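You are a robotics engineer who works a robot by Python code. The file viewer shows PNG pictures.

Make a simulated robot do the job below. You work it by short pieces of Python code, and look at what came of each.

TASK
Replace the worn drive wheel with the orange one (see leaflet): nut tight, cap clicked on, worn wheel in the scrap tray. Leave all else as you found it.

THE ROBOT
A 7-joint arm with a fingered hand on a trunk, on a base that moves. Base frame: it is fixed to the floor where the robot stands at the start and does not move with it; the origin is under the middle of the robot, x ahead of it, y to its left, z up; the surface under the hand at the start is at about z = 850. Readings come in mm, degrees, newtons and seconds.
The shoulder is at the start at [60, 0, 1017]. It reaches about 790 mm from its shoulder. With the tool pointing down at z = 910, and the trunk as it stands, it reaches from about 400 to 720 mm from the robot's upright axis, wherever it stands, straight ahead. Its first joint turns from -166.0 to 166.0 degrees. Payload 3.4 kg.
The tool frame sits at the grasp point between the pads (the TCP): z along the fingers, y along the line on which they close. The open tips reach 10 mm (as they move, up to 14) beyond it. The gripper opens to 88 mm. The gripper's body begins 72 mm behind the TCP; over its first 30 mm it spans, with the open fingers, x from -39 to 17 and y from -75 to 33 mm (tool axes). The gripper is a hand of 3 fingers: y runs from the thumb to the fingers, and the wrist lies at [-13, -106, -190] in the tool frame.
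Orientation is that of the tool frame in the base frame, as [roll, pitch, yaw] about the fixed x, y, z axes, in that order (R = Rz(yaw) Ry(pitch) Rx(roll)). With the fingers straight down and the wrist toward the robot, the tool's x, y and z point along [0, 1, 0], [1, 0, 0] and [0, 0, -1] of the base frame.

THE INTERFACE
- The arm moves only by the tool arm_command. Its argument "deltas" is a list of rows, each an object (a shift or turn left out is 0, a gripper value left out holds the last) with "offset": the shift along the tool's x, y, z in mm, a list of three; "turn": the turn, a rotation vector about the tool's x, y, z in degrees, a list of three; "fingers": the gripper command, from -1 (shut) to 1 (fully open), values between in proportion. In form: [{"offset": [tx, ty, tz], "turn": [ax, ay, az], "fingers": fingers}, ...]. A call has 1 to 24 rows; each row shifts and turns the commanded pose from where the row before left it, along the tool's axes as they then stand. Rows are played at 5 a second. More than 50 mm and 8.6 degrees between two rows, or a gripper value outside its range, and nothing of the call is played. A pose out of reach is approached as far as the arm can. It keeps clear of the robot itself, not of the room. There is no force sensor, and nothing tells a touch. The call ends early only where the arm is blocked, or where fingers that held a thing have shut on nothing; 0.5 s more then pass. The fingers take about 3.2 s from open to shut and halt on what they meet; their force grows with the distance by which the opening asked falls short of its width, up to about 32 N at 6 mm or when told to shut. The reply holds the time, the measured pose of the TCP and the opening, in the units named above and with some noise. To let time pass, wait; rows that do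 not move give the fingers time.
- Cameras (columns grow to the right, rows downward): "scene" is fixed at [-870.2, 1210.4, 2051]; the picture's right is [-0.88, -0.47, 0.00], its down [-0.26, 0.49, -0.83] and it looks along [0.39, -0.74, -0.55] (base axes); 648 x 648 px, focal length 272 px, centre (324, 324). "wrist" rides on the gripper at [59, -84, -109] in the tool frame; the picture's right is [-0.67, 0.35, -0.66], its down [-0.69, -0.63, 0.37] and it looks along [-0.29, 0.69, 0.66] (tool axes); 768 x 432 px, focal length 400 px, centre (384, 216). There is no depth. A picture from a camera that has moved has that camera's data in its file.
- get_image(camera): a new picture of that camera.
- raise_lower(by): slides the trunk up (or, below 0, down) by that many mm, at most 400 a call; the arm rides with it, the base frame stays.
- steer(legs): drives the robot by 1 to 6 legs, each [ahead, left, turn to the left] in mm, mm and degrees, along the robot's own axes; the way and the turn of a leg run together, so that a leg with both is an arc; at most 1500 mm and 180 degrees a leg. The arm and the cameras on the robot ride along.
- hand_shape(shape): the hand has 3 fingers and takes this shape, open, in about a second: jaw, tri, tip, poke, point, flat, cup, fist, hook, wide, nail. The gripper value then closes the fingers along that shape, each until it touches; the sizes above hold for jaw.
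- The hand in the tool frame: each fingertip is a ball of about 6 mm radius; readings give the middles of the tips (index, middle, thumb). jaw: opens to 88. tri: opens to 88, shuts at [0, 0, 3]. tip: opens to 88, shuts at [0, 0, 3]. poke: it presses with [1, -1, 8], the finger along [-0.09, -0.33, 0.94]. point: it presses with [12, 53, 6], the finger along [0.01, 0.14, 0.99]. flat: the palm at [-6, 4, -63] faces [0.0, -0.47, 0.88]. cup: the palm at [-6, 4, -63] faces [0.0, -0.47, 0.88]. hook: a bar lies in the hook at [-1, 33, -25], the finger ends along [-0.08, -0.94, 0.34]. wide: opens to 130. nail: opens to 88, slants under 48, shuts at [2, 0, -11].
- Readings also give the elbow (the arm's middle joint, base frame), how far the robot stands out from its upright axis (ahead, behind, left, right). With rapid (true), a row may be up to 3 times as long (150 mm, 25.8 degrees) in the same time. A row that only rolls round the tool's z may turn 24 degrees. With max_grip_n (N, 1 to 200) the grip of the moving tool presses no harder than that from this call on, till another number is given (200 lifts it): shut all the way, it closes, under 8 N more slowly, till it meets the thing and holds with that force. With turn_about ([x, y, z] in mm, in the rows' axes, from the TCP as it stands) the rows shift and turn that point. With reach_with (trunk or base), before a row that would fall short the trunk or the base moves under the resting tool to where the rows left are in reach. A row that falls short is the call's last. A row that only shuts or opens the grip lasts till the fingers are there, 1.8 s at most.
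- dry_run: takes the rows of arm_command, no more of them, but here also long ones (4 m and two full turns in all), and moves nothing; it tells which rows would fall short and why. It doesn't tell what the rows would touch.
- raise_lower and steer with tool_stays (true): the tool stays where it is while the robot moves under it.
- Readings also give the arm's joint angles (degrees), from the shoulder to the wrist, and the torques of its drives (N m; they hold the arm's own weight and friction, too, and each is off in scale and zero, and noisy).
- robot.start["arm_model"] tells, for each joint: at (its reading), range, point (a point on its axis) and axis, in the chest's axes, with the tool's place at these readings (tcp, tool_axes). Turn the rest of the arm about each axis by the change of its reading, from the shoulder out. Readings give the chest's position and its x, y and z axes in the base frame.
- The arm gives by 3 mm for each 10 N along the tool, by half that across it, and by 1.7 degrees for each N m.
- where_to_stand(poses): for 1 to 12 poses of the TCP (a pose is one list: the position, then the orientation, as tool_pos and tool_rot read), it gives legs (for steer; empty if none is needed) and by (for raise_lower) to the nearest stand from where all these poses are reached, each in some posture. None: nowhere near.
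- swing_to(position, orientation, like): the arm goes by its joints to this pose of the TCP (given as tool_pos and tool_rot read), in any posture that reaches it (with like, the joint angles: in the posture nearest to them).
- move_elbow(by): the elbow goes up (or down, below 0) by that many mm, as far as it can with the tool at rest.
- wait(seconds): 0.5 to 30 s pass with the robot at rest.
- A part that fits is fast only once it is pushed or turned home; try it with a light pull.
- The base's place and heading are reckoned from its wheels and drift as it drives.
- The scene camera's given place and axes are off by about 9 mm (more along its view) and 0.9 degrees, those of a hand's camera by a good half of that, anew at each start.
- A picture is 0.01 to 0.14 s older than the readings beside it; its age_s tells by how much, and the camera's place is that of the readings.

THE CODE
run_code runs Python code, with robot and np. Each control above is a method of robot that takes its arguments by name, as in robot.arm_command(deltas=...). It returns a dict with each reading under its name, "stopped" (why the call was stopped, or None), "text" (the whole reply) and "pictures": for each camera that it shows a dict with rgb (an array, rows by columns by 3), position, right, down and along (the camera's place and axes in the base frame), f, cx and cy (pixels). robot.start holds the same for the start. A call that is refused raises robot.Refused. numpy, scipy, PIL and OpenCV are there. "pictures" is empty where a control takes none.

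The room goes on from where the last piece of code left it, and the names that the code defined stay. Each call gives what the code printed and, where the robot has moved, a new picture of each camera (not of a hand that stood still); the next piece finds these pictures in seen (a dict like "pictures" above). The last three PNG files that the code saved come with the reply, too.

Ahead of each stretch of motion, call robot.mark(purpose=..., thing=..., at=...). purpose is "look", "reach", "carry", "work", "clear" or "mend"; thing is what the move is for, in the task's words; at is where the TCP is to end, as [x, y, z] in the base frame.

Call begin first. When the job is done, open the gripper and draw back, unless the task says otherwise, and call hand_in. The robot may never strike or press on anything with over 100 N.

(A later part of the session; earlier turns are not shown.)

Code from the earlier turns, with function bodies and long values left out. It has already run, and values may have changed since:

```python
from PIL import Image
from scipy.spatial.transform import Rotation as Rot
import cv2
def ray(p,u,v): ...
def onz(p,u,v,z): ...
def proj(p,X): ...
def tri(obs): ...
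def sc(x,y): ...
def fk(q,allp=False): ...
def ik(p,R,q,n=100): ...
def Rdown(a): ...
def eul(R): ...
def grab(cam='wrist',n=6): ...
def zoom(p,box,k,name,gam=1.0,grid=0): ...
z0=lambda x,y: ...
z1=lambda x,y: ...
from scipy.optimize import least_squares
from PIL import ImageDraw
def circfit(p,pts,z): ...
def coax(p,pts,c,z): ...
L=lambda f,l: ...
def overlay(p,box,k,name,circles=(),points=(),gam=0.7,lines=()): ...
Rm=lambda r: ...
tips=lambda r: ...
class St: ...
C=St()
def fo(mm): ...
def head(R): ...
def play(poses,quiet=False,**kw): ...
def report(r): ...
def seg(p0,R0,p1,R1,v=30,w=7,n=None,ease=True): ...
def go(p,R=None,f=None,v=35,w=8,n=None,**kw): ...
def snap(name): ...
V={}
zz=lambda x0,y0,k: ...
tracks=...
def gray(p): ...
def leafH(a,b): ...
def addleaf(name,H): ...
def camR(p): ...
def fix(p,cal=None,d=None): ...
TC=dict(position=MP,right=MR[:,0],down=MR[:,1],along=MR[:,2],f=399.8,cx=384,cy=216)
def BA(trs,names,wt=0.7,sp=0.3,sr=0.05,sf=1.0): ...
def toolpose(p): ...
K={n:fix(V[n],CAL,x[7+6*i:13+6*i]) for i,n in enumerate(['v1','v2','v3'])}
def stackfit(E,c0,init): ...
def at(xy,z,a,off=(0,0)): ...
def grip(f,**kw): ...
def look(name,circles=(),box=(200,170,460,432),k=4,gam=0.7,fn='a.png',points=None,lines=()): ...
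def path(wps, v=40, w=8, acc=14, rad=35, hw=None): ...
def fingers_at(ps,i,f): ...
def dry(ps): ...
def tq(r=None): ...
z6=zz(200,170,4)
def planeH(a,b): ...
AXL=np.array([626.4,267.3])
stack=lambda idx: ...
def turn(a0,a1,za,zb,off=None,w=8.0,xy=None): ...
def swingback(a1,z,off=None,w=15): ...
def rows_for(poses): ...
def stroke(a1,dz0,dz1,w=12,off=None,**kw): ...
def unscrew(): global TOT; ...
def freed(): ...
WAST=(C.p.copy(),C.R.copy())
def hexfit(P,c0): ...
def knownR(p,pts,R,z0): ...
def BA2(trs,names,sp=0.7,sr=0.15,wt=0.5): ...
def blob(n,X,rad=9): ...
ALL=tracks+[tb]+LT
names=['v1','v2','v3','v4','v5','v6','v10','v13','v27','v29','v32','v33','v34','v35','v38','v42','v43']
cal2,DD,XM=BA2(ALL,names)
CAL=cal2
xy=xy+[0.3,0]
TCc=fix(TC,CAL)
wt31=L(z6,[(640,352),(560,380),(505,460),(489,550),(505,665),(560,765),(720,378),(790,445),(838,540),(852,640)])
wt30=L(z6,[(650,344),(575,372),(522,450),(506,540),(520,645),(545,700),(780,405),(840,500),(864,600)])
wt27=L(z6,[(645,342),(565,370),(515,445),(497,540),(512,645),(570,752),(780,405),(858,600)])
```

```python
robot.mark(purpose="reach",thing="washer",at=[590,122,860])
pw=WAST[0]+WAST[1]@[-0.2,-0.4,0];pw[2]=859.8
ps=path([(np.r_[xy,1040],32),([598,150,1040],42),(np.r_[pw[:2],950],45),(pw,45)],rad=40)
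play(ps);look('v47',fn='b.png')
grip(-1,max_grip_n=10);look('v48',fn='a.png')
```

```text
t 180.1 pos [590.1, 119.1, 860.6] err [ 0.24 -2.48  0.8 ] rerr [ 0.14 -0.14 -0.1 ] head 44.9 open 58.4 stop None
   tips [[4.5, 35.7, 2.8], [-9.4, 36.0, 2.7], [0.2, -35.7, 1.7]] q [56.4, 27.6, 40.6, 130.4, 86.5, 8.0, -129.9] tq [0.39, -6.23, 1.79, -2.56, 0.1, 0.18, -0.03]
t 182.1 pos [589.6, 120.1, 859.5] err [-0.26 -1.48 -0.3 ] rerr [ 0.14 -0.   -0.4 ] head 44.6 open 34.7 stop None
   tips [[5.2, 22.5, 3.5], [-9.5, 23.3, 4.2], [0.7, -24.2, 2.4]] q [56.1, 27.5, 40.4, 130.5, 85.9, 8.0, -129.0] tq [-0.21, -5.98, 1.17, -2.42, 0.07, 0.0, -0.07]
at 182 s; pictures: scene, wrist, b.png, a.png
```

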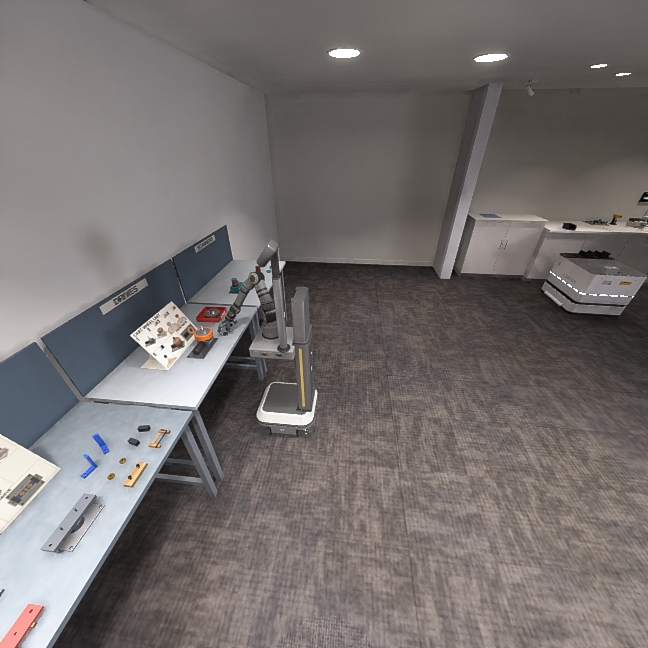

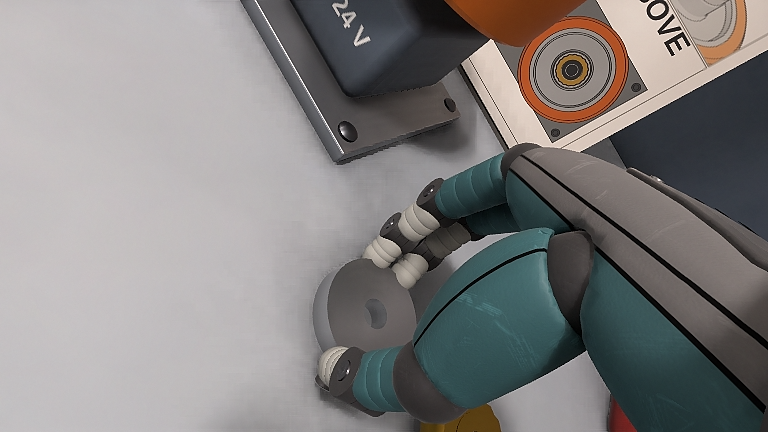

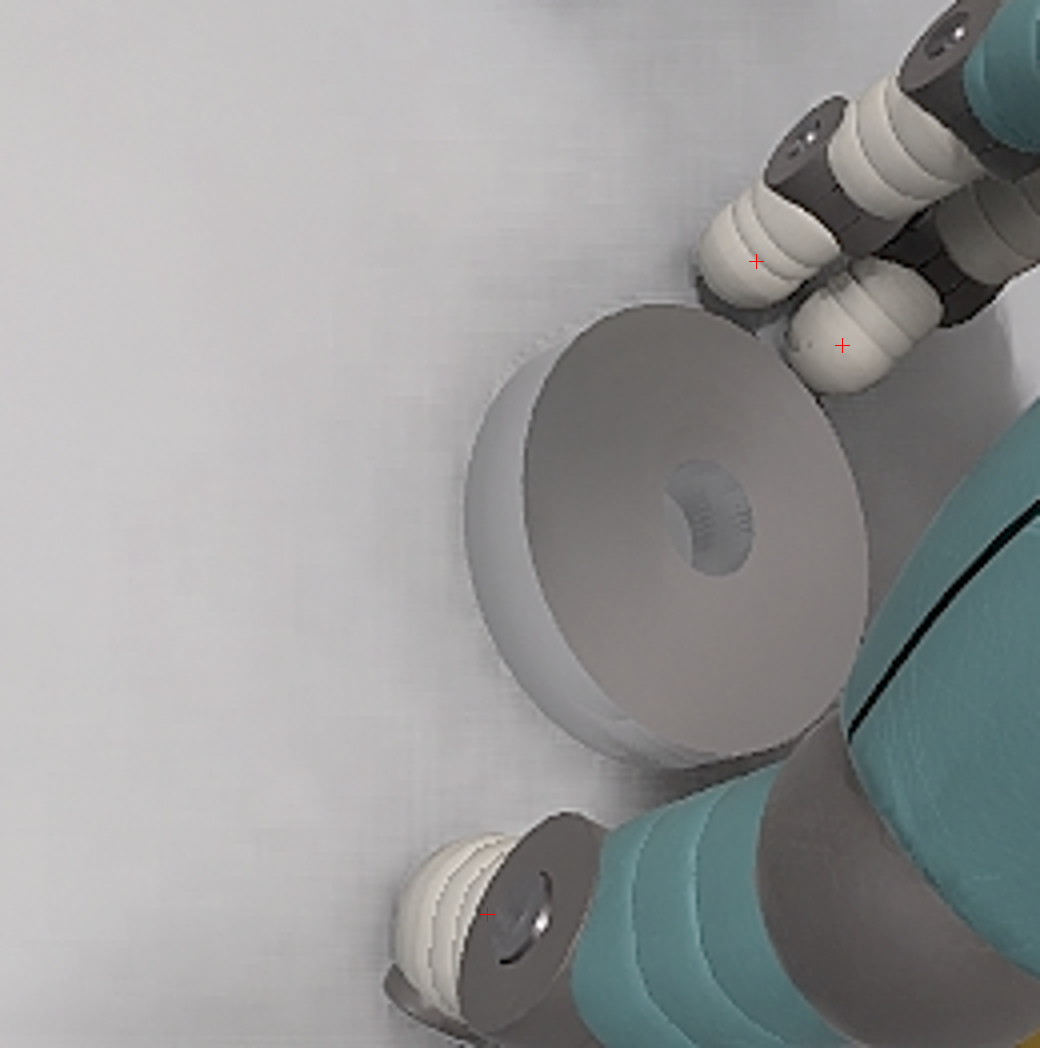

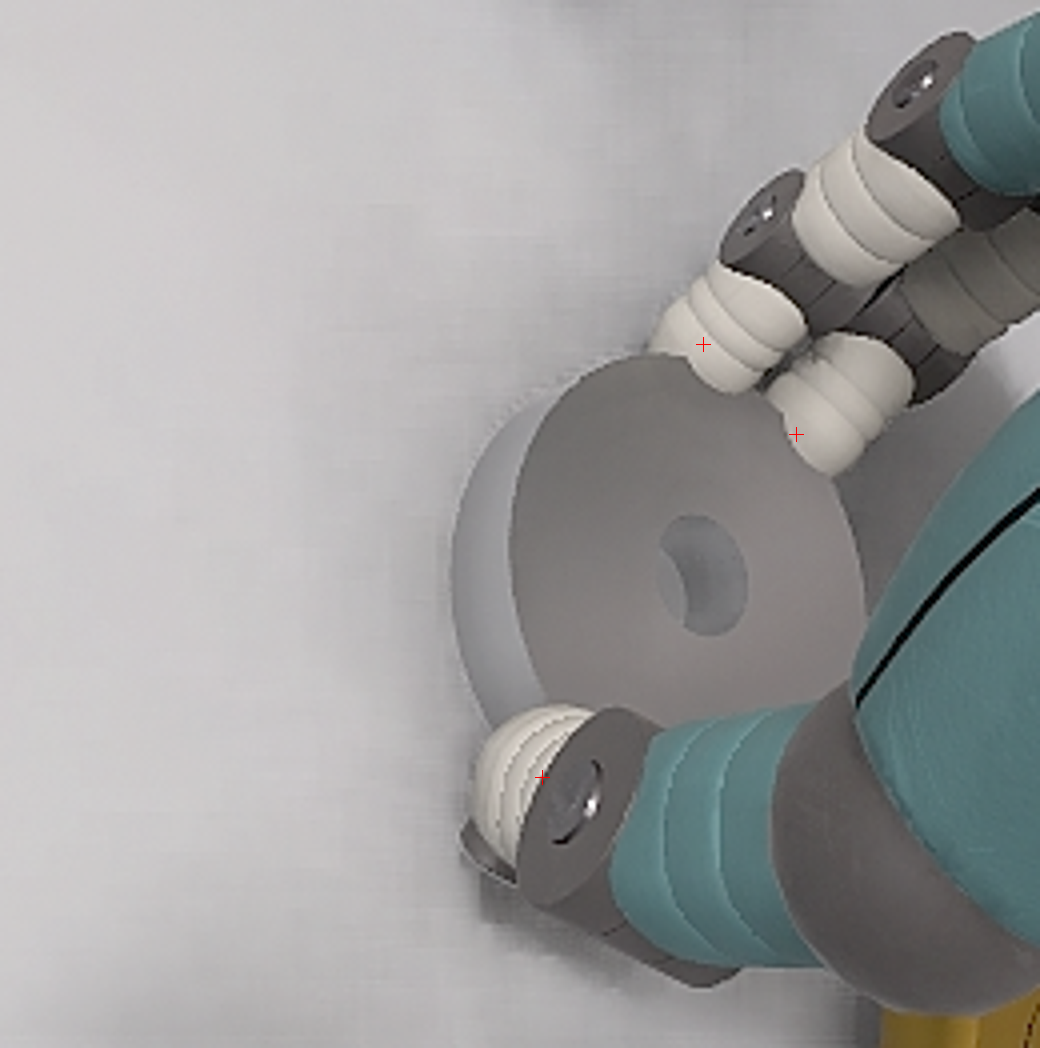

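```python
robot.mark(purpose="carry",thing="washer",at=[626,269,982])
play([[C.p+[0,0,d],C.R,None] for d in(3,9,17)])
look('v49',fn='a.png')
```

```text
t 184.3 pos [591.6, 121.2, 874.7] err [ 1.74 -0.38 -2.1 ] rerr [ 0.14 -0.14 -0.4 ] head 44.6 open 34.7 stop None
   tips [[5.2, 22.5, 3.5], [-10.1, 23.8, 3.5], [0.7, -24.2, 2.4]] q [52.0, 22.4, 36.2, 130.5, 76.0, 11.8, -116.0] tq [-0.3, -6.8, 1.05, -3.88, 0.07, 0.37, 0.07]
at 184 s; pictures: scene, wrist, a.png
```

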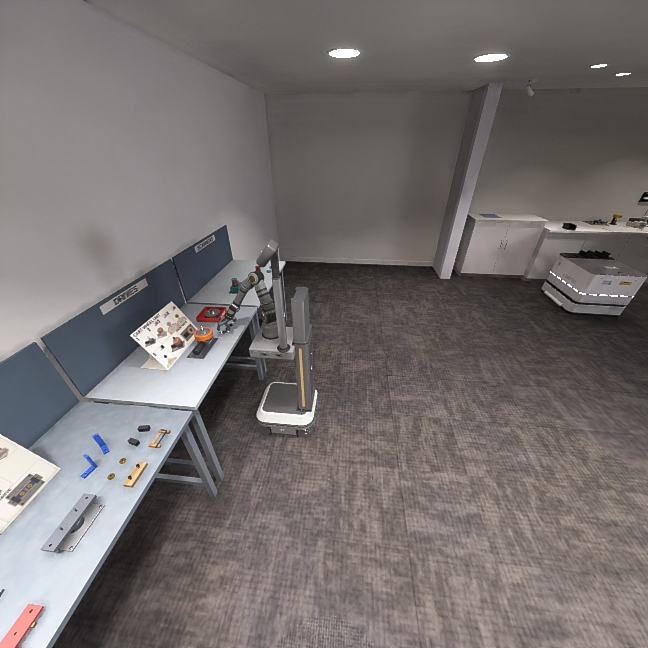

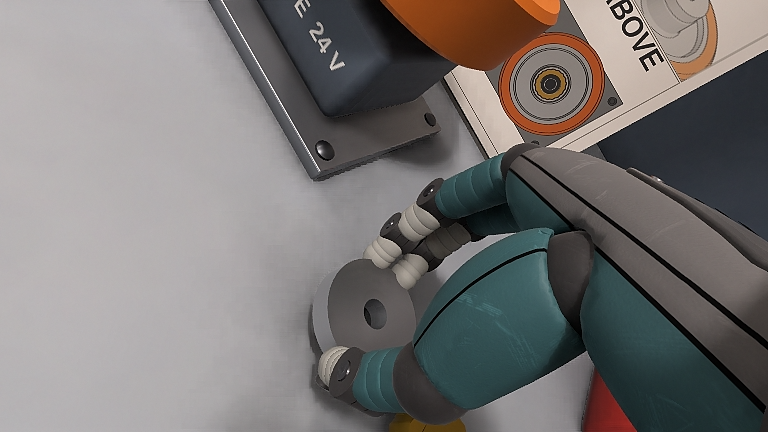

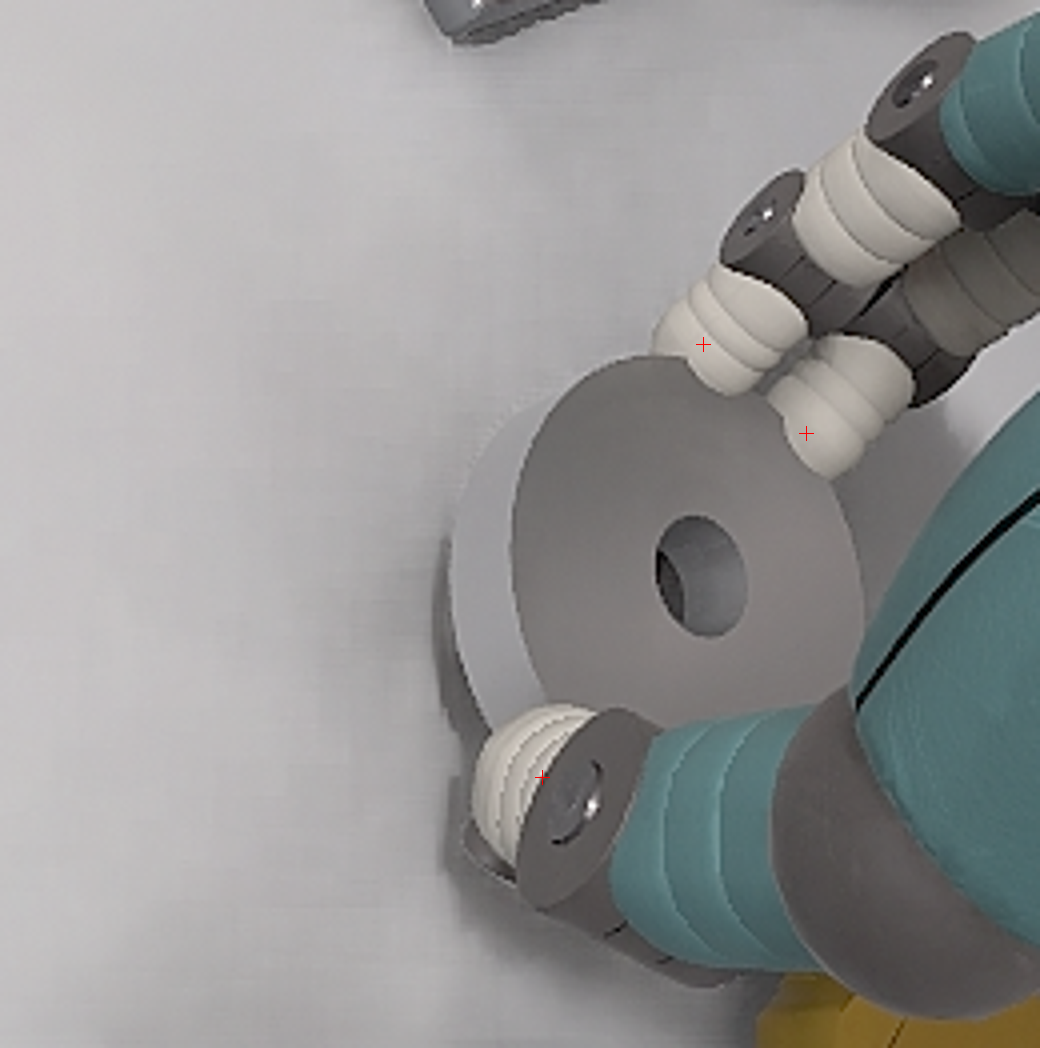

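```python
from scipy.ndimage import map_coordinates,gaussian_filter
def circ3(c,r,th,tilt=(0,0),dz=0):
    R=Rot.from_rotvec([tilt[0],tilt[1],0],degrees=True).as_matrix()
    return np.array(c)+np.c_[r*np.cos(th),r*np.sin(th),dz+0*th]@R.T
def edges(img,cam,c,r,rng=2.5,th=None,tilt=(0,0),dz=0,minG=3,excl=None):
    th=np.linspace(0,2*np.pi,120,endpoint=False) if th is None else th
    g=gaussian_filter(255*(img/255.)**0.7,(0.6,0.6,0))
    uv=proj(cam,circ3(c,r,th,tilt,dz));t=proj(cam,circ3(c,r,th+1e-3,tilt,dz))-uv;t/=np.linalg.norm(t,axis=1)[:,None];nn=np.c_[-t[:,1],t[:,0]]
    ss=np.arange(-rng,rng+.01,0.1);out=[]
    for p,n_,t_ in zip(uv,nn,t):
        if excl is not None and any(cv2.pointPolygonTest(np.float32(e),(float(p[0]),float(p[1])),False)>=0 for e in excl): continue
        if not(5<p[0]<763 and 5<p[1]<427): continue
        def prof(o):
            q=p-.5+np.outer(ss+o,n_)
            return np.mean([[map_coordinates(g[...,ch],[(q+k*t_)[:,1],(q+k*t_)[:,0]],order=1) for ch in range(3)] for k in(-1,0,1)],0)
        G=np.linalg.norm(prof(.6)-prof(-.6),axis=0)/1.73;i=G.argmax()
        if G[i]<minG or i<3 or i>len(ss)-4: continue
        w=np.clip(G-0.7*G[i],0,None)*(np.abs(ss-ss[i])<1.2);out.append(p+n_*(w@ss)/w.sum())
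    return np.array(out)
def resid(cam,pts,c,r,tilt=(0,0),dz=0):
    R=Rot.from_rotvec([tilt[0],tilt[1],0],degrees=True).as_matrix();n=R[:,2];c=np.array(c)+n*dz
    d=cam['along']+np.outer((pts[:,0]-cam['cx'])/cam['f'],cam['right'])+np.outer((pts[:,1]-cam['cy'])/cam['f'],cam['down'])
    o=cam['position'];P=o+d*(((c-o)@n)/(d@n))[:,None]
    return np.linalg.norm(P-c,axis=1)-r
def fitobj(name,cam,c0,rings,tilt=False,excl=None,fn=None,fixz=False,rng=2.5,box=(200,170,460,432)):
    # rings: (radius, dz, thetas)
    img=V[name]['rgb'];x=np.r_[c0,0,0];rad=np.array([a[0] for a in rings],float)
    for it in range(3):
        P=[edges(img,cam,x[:3],r,rng if it==0 else 1.5,a[2],x[3:],a[1],excl=excl) for r,a in zip(rad,rings)]
        def f(y):
            rr=y[5:]
            return np.concatenate([resid(cam,p,y[:3],r,y[3:5],a[1]) for p,r,a in zip(P,rr,rings) if len(p)])
        def un(z_):
            y=np.r_[x,rad];y[free]=z_;return y
        free=[0,1]+([] if fixz else [2])+([3,4] if tilt else [])+(list(range(5,5+len(rad))) if fixz else [])
        s_=least_squares(lambda z_:f(un(z_)),np.r_[x,rad][free],loss='cauchy',f_scale=0.1)
        y=un(s_.x);x,rad=y[:5],y[5:]
    print(name,'pose',x,'radii',rad,'n',[len(p) for p in P],'mad %.3f'%np.median(np.abs(s_.fun)))
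    if fn:
        im=zoom(img,box,4,fn,0.7);d=ImageDraw.Draw(im)
        for p,e in zip(np.vstack([p for p in P if len(p)]),s_.fun):
            a=(p-box[:2])*4;d.ellipse([a[0]-2,a[1]-2,a[0]+2,a[1]+2],fill=(0,255,0) if abs(e)<0.2 else (255,0,0))
        im.save(fn)
    return x,rad
poly=lambda l:[z6(*a) for a in l]
EXH=[poly([(440,790),(480,690),(830,670),(850,600),(1040,400),(1040,1048),(440,1048)]),poly([(640,300),(900,300),(900,500),(820,495),(760,420),(680,400),(640,370)])]
fitobj('v27',K['v27'],[*AXL,980.8],[(20.9,0,None)],fixz=True,excl=[poly([(380,790),(800,740),(850,620),(1040,400),(1040,1048),(380,1048)])],fn='b.png')
fitobj('v27',K['v27'],[*AXL,955.3],[(44.05,0,None)],fixz=True)
fitobj('v27',K['v27'],[*AXL,1009.5],[(4.0,0,None)],fixz=True)
for n,c0 in(('v30',[-2.1,-1.8,-1.8]),('v49',[-3.5,-0.5,1.0]),('v48',[-3.5,-0.5,1.0])):
  for tl in(False,True):
    fitobj(n,TCc,c0,[(21,0,None),(5.5,0,None)],tilt=tl,excl=EXH,fn='a.png' if n=='v49' else None)
```

```text
v27 pose [626.44 267.19 980.8    0.     0.  ] radii [21.17] n [67] mad 0.033
v27 pose [626.57 267.16 955.3    0.     0.  ] radii [44.39] n [60] mad 0.047
v27 pose [ 625.88  267.1  1009.5     0.      0.  ] radii [4.01] n [69] mad 0.029
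v30 pose [-2.6  -1.26 -0.96  0.    0.  ] radii [21.   5.5] n [43, 120] mad 0.059
v30 pose [-2.18 -1.82 -1.71 -0.17  1.24] radii [21.   5.5] n [43, 120] mad 0.036
v49 pose [-3.99 -0.53  0.45  0.    0.  ] radii [21.   5.5] n [44, 120] mad 0.027
v49 pose [-3.75 -0.85  0.02  0.31  0.38] radii [21.   5.5] n [44, 120] mad 0.018
v48 pose [-3.66 -0.83 -0.12  0.    0.  ] radii [21.   5.5] n [43, 105] mad 0.031
v48 pose [-3.68 -0.81 -0.09  0.17 -0.19] radii [21.   5.5] n [43, 105] mad 0.031
at 184 s; pictures: b.png, a.png
```

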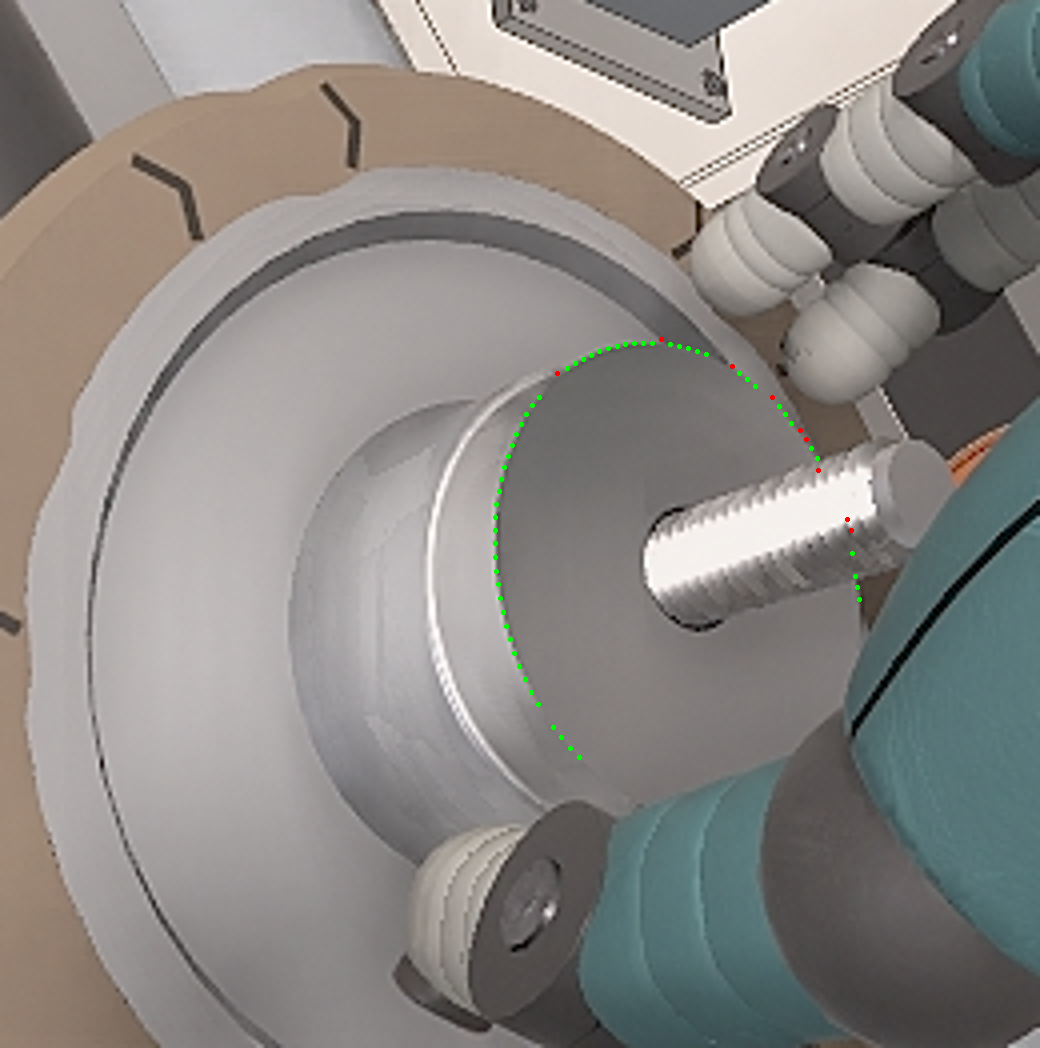

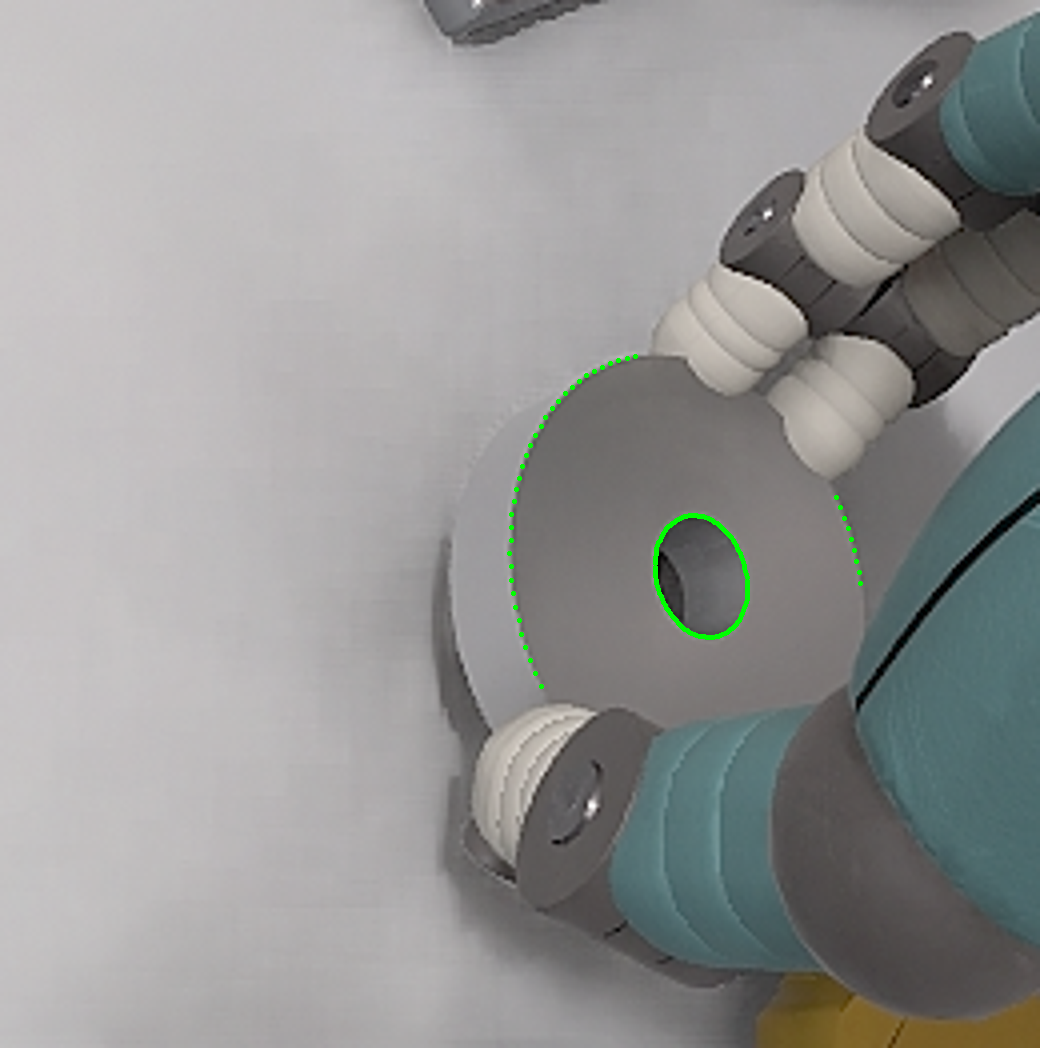

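```python
AXL=np.array([626.35,267.15]);OW=(-4.3,-0.15)
ps=path([([592,128,1040],45),(at(AXL,1045,45,OW),45),(at(AXL,1024,45,OW),45)],rad=45,acc=10,v=35)
play(ps);look('v50',stack([0,8]),fn='b.png',box=(160,170,460,432))
def locate(n,verbose=True):
    addleaf(n,planeH(K['v2'],K[n]))
    ob=[(XM[i],t[n]) for i,t in enumerate(ALL) if n in t and i in XM]
    try:
        u=proj(K[n],XM[len(tracks)])
        if 20<u[0]<300 and 20<u[1]<200: ob.append((XM[len(tracks)],blob(n,XM[len(tracks)])))
    except Exception as e: pass
    X=np.array([a for a,b in ob]);U=np.array([b for a,b in ob])
    r=least_squares(lambda d:np.r_[((proj(fix(V[n],CAL,d),X)-U)/.25).ravel(),d/[1,1,1,.2,.2,.2]],np.zeros(6),loss='cauchy',f_scale=2)
    K[n]=fix(V[n],CAL,r.x);P,R=V[n]['cmd'];print(n,'dev',r.x,'n',len(X),'med',np.median(np.abs(r.fun))*.25)
    return P+r.x[:3],Rot.from_rotvec(r.x[3:],degrees=True).as_matrix()@R
P,R=locate('v50')
xw,_=fitobj('v50',TCc,[-4.3,-.15,1],[(21.17,0,None),(5.545,0,None)],tilt=True,excl=EXH,fn='a.png')
print('washer hole bottom',P+R@circ3(xw[:3],0,np.zeros(1),xw[3:],9)[0])
fitobj('v50',K['v50'],[*AXL,955.3],[(44.39,0,None)],fixz=True)
```

```text
t 187.3 pos [624.5, 269.8, 1022.2] err [ 1.08 -0.5  -1.8 ] rerr [ 0.07 -0.07 -0.4 ] head 44.6 open 34.0 stop None
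   tips [[5.2, 22.5, 3.5], [-10.1, 23.8, 3.5], [-1.4, -24.7, 3.2]] q [22.9, 14.1, 31.2, 105.1, 6.1, 27.1, -21.2] tq [0.02, -7.75, 1.01, -5.28, 0.16, -0.55, -0.03]
v50 dev [ 0.56 -0.35 -1.54  0.22  0.09 -0.35] n 29 med 0.07521873093992326
v50 pose [-4.71 -0.06  1.3  -0.26  0.5 ] radii [21.17  5.54] n [41, 120] mad 0.026
washer hole bottom [ 627.19  266.68 1012.15]
v50 pose [626.41 267.51 955.3    0.     0.  ] radii [44.28] n [69] mad 0.034
at 187 s; pictures: scene, wrist, b.png, a.png
```

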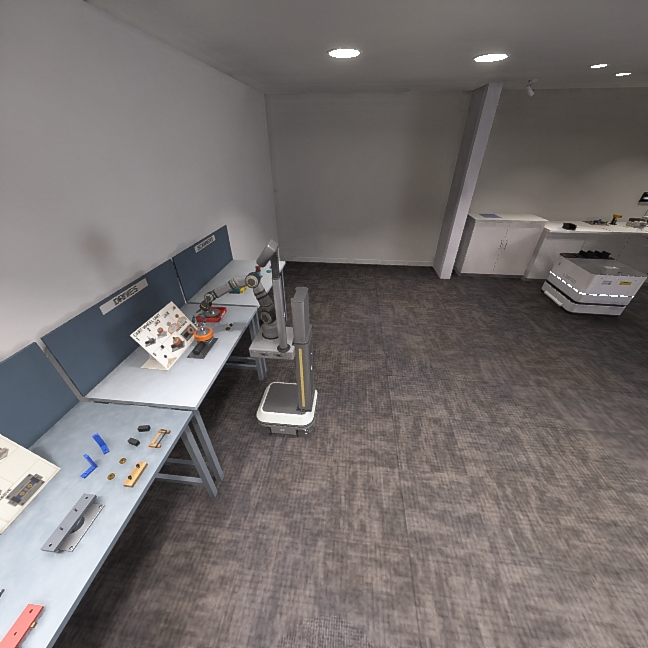

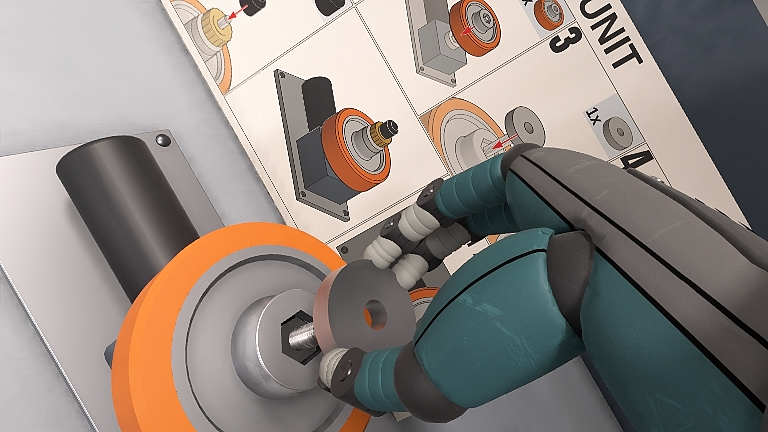

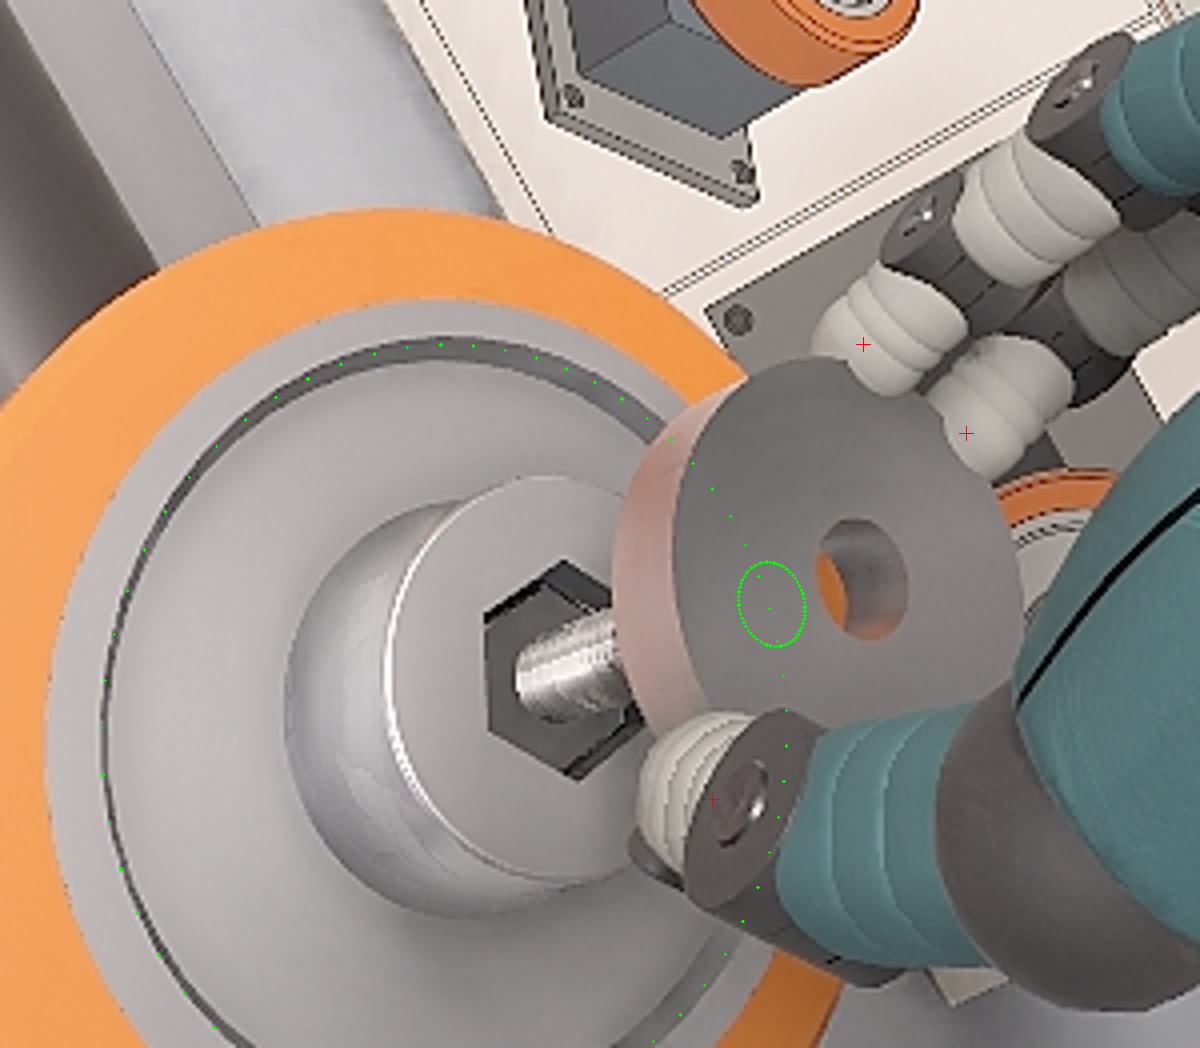

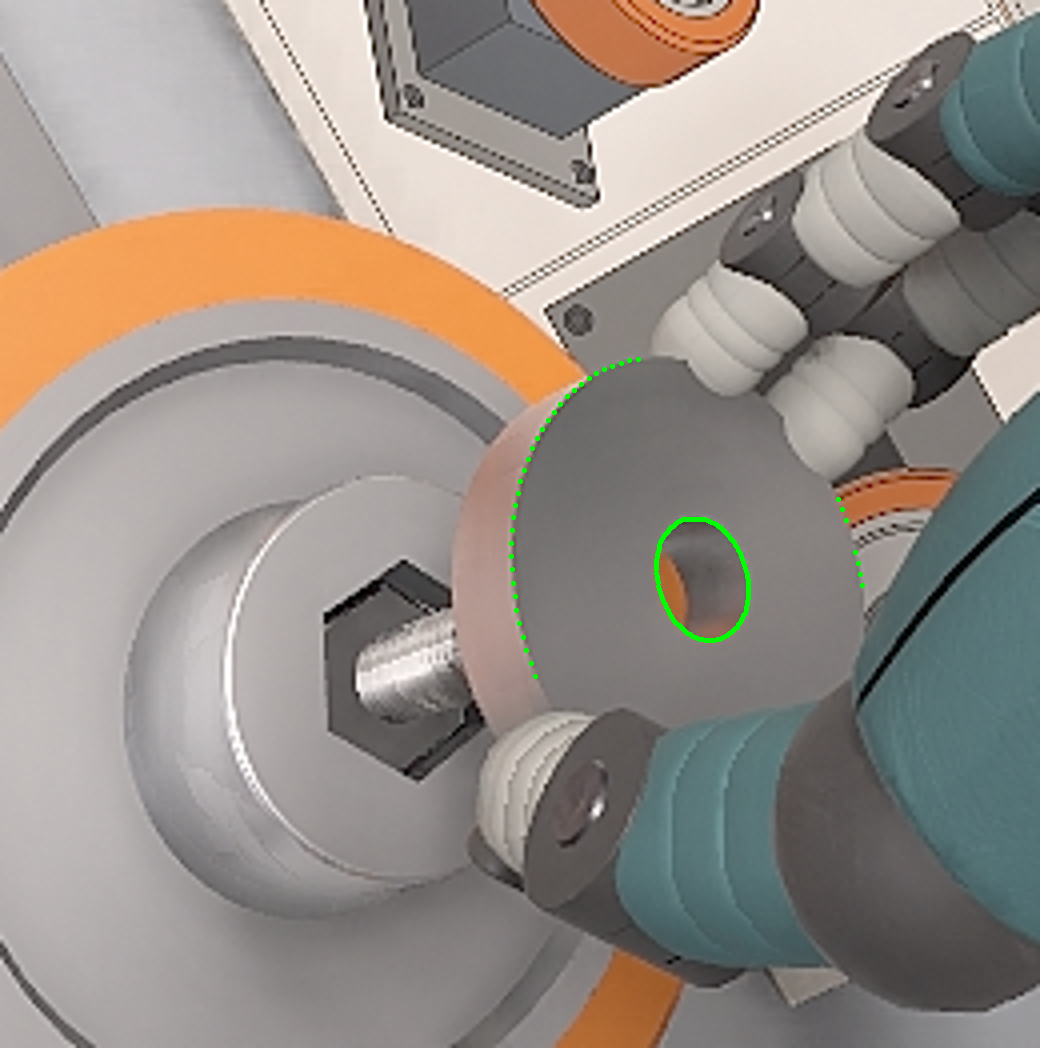

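```python
xy=C.p[:2]+[-0.85,0.55]
play([[np.r_[xy,z],C.R,None] for z in(1023.5,1022.7,1021.6,1020.4,1019.2,1018)])
look('v51',stack([0,8]),fn='b.png',box=(160,170,460,432))
def wcheck(n):
    P,R=locate(n)
    xw,_=fitobj(n,TCc,[-4.5,-.1,1.2],[(21.17,0,None),(5.545,0,None)],tilt=True,excl=EXH)
    print('washer hole bottom',P+R@circ3(xw[:3],0,np.zeros(1),xw[3:],9)[0])
wcheck('v51')
```

```text
t 189.0 pos [623.5, 271.2, 1016.8] err [ 0.93  0.35 -1.2 ] rerr [ 0.07 -0.07 -0.4 ] head 44.6 open 33.1 stop None
   tips [[5.3, 21.9, 3.9], [-9.4, 24.4, 3.2], [0.4, -24.0, 1.2]] q [22.6, 14.4, 31.1, 105.7, 5.9, 26.1, -21.0] tq [-0.13, -7.68, 0.82, -5.25, 0.08, -0.57, 0.04]
v51 dev [ 0.32 -0.26 -1.21  0.26  0.03 -0.29] n 30 med 0.060519598447413614
v51 pose [-4.14  0.29  1.34  0.25 -0.49] radii [21.17  5.54] n [43, 115] mad 0.038
washer hole bottom [ 626.02  267.81 1006.43]
at 189 s; pictures: scene, wrist, b.png
```

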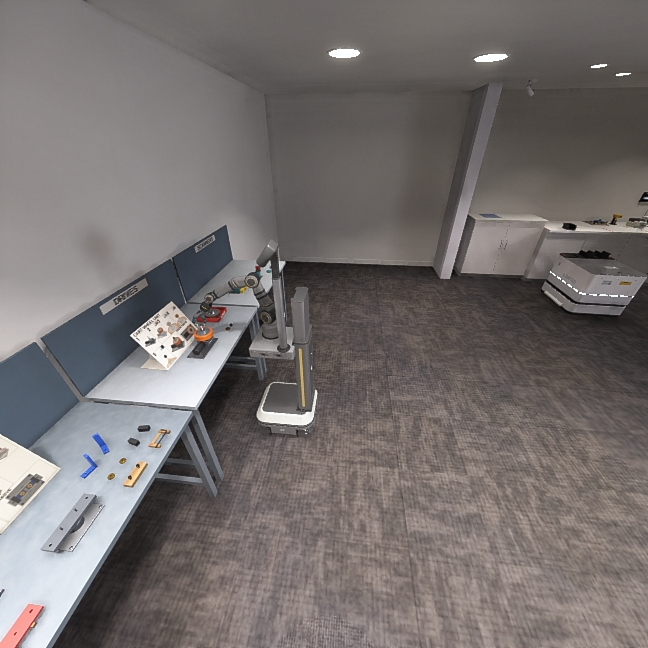

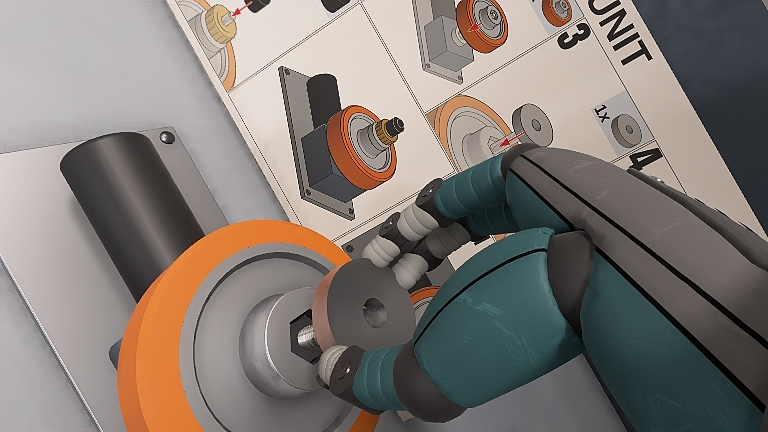

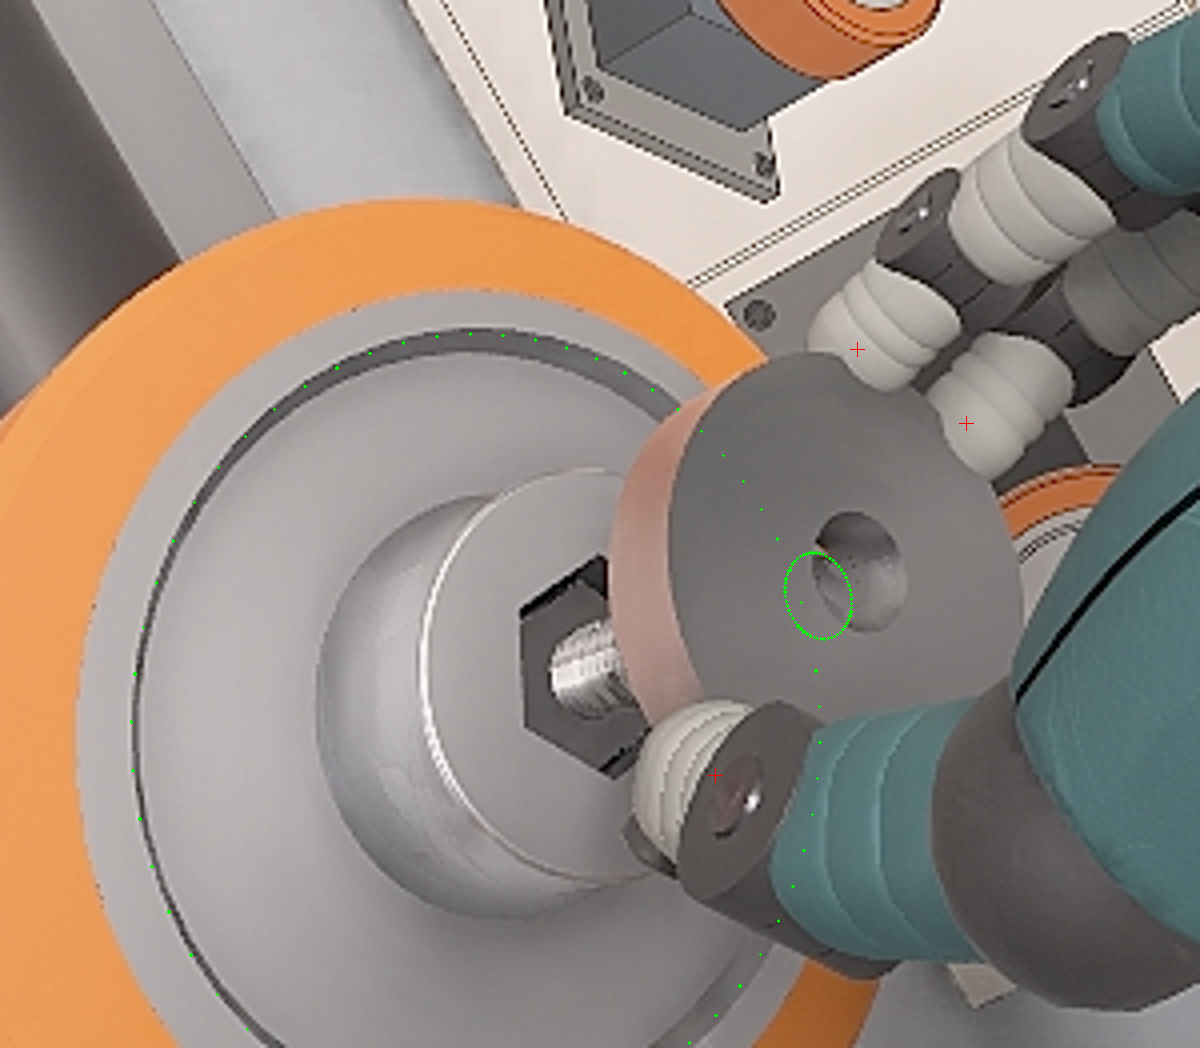

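```python
xy=xy+[0.2,-0.4]
play([[np.r_[xy,z],C.R,None] for z in(1016,1012,1007,1002,997,992,988,985,983,982)])
look('v52',stack([0,1,8]),fn='b.png');wcheck('v52')
```

```text
t 191.1 pos [623.8, 270.5, 981.2] err [ 1.03  0.05 -0.8 ] rerr [ 0.14 -0.14 -0.4 ] head 44.6 open 33.1 stop None
   tips [[5.3, 21.9, 3.9], [-9.4, 24.4, 3.2], [0.4, -24.0, 1.2]] q [21.5, 18.0, 30.1, 108.4, 4.6, 20.1, -21.2] tq [0.24, -7.26, 0.81, -4.36, 0.05, -0.39, -0.02]
v52 dev [ 0.53  0.14 -0.22  0.29  0.05 -0.35] n 30 med 0.08581601306796927
v52 pose [-4.05  0.23  1.17  0.85  0.13] radii [21.17  5.54] n [36, 82] mad 0.030
washer hole bottom [626.19 267.84 971.59]
at 191 s; pictures: scene, wrist, b.png
```

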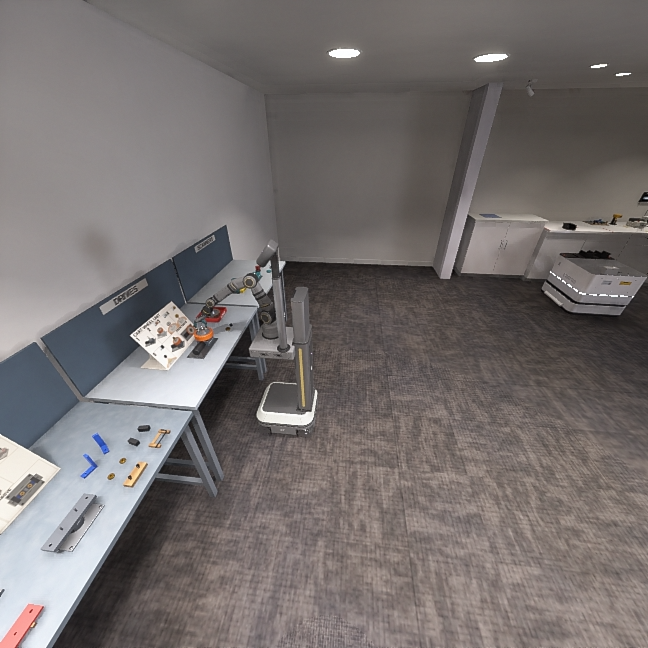

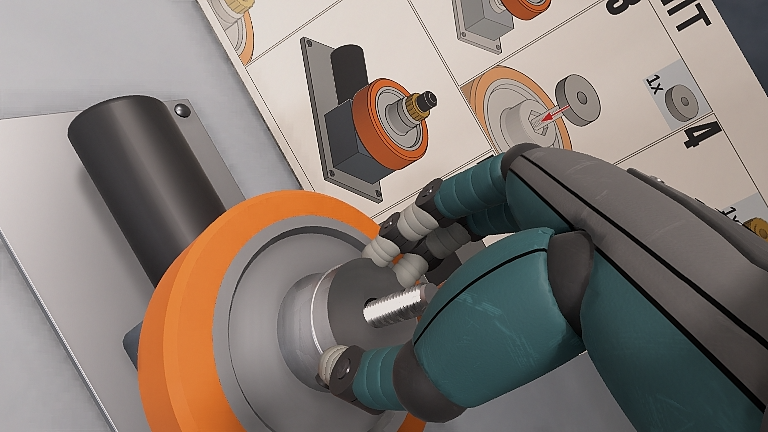

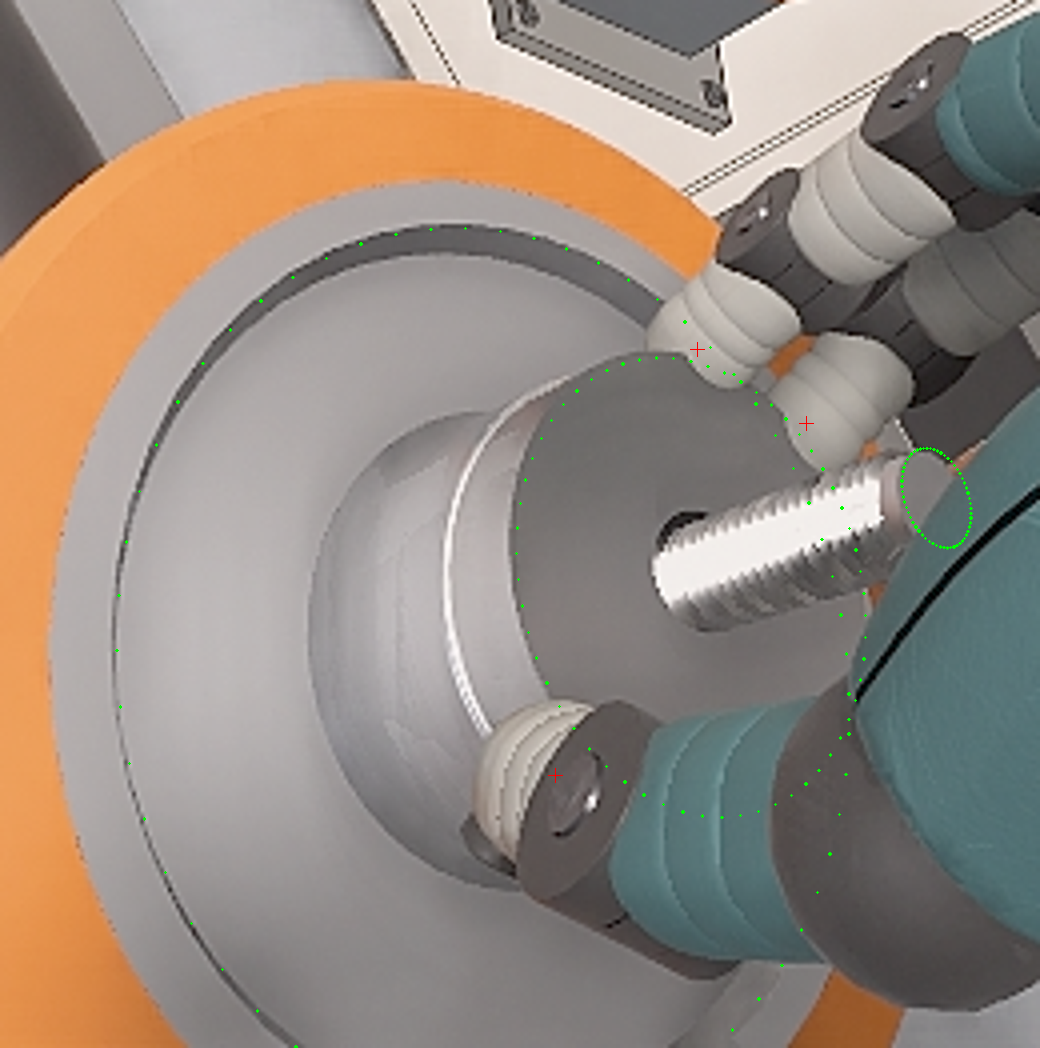

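```python
robot.mark(purpose="clear",thing="washer",at=[623,270,1035])
grip(fo(56));look('v53',stack([0,1,8]),fn='c.png')
robot.mark(purpose="reach",thing="nut",at=[617,66,862])
pn=np.array([617.3,66.3,862.3])
ps=path([(np.r_[xy,1040],45),([617,130,1040],45),(np.r_[pn[:2],950],45),(pn,45)],rad=40)
play(ps);look('v54',fn='b.png')
# nut outline from the picture taken while it was on the stud
k=K['v10']
e=edges(V['v10']['rgb'],k,[*AXL,997],18.2,3.0,np.linspace(0,2*np.pi,360,endpoint=False),minG=4)
for z in (996.5,997,997.5,998):
    print(z,circfit(k,e,z)[0])
P_=np.array([onz(k,u,v,997.2)[:2] for u,v in e])-AXL
th=np.degrees(np.arctan2(P_[:,1],P_[:,0]));rr=np.linalg.norm(P_,axis=1)
im=Image.new('RGB',(1440,400),'white');d=ImageDraw.Draw(im)
for a,b in zip(th,rr): d.ellipse([(a+180)*4-2,400-(b-16)*100-2,(a+180)*4+2,400-(b-16)*100+2],fill='blue')
for b in(17,18,19): d.line([0,400-(b-16)*100,1440,400-(b-16)*100],fill='gray')
im.save('a.png')
```

```text
t 192.5 pos [625.1, 269.8, 981.5] err [ 2.33 -0.65 -0.5 ] rerr [ 0.14 -0.14 -0.4 ] head 44.6 open 56.5 stop None
   tips [[6.5, 33.7, 4.5], [-10.1, 32.6, 2.4], [-0.1, -34.7, 2.9]] q [21.5, 18.1, 30.1, 108.5, 4.5, 20.0, -21.2] tq [0.08, -8.29, 1.08, -4.99, 0.12, -0.43, -0.01]
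t 195.7 pos [617.5, 65.9, 861.3] err [ 0.2 -0.4 -1. ] rerr [ 0.21 -0.07 -0.4 ] head 44.6 open 56.5 stop None
   tips [[6.5, 33.7, 4.5], [-10.4, 34.1, 4.1], [-0.1, -34.7, 2.9]] q [60.1, 30.1, 35.2, 123.8, 58.6, 14.8, -109.2] tq [-0.34, -7.72, 1.81, -3.61, 0.14, 0.11, -0.02]
996.5 [626.19 266.65  18.12]
997 [626.29 267.    18.06]
997.5 [626.4  267.34  17.99]
998 [626.51 267.69  17.93]
at 196 s; pictures: scene, wrist, c.png, b.png, a.png
```

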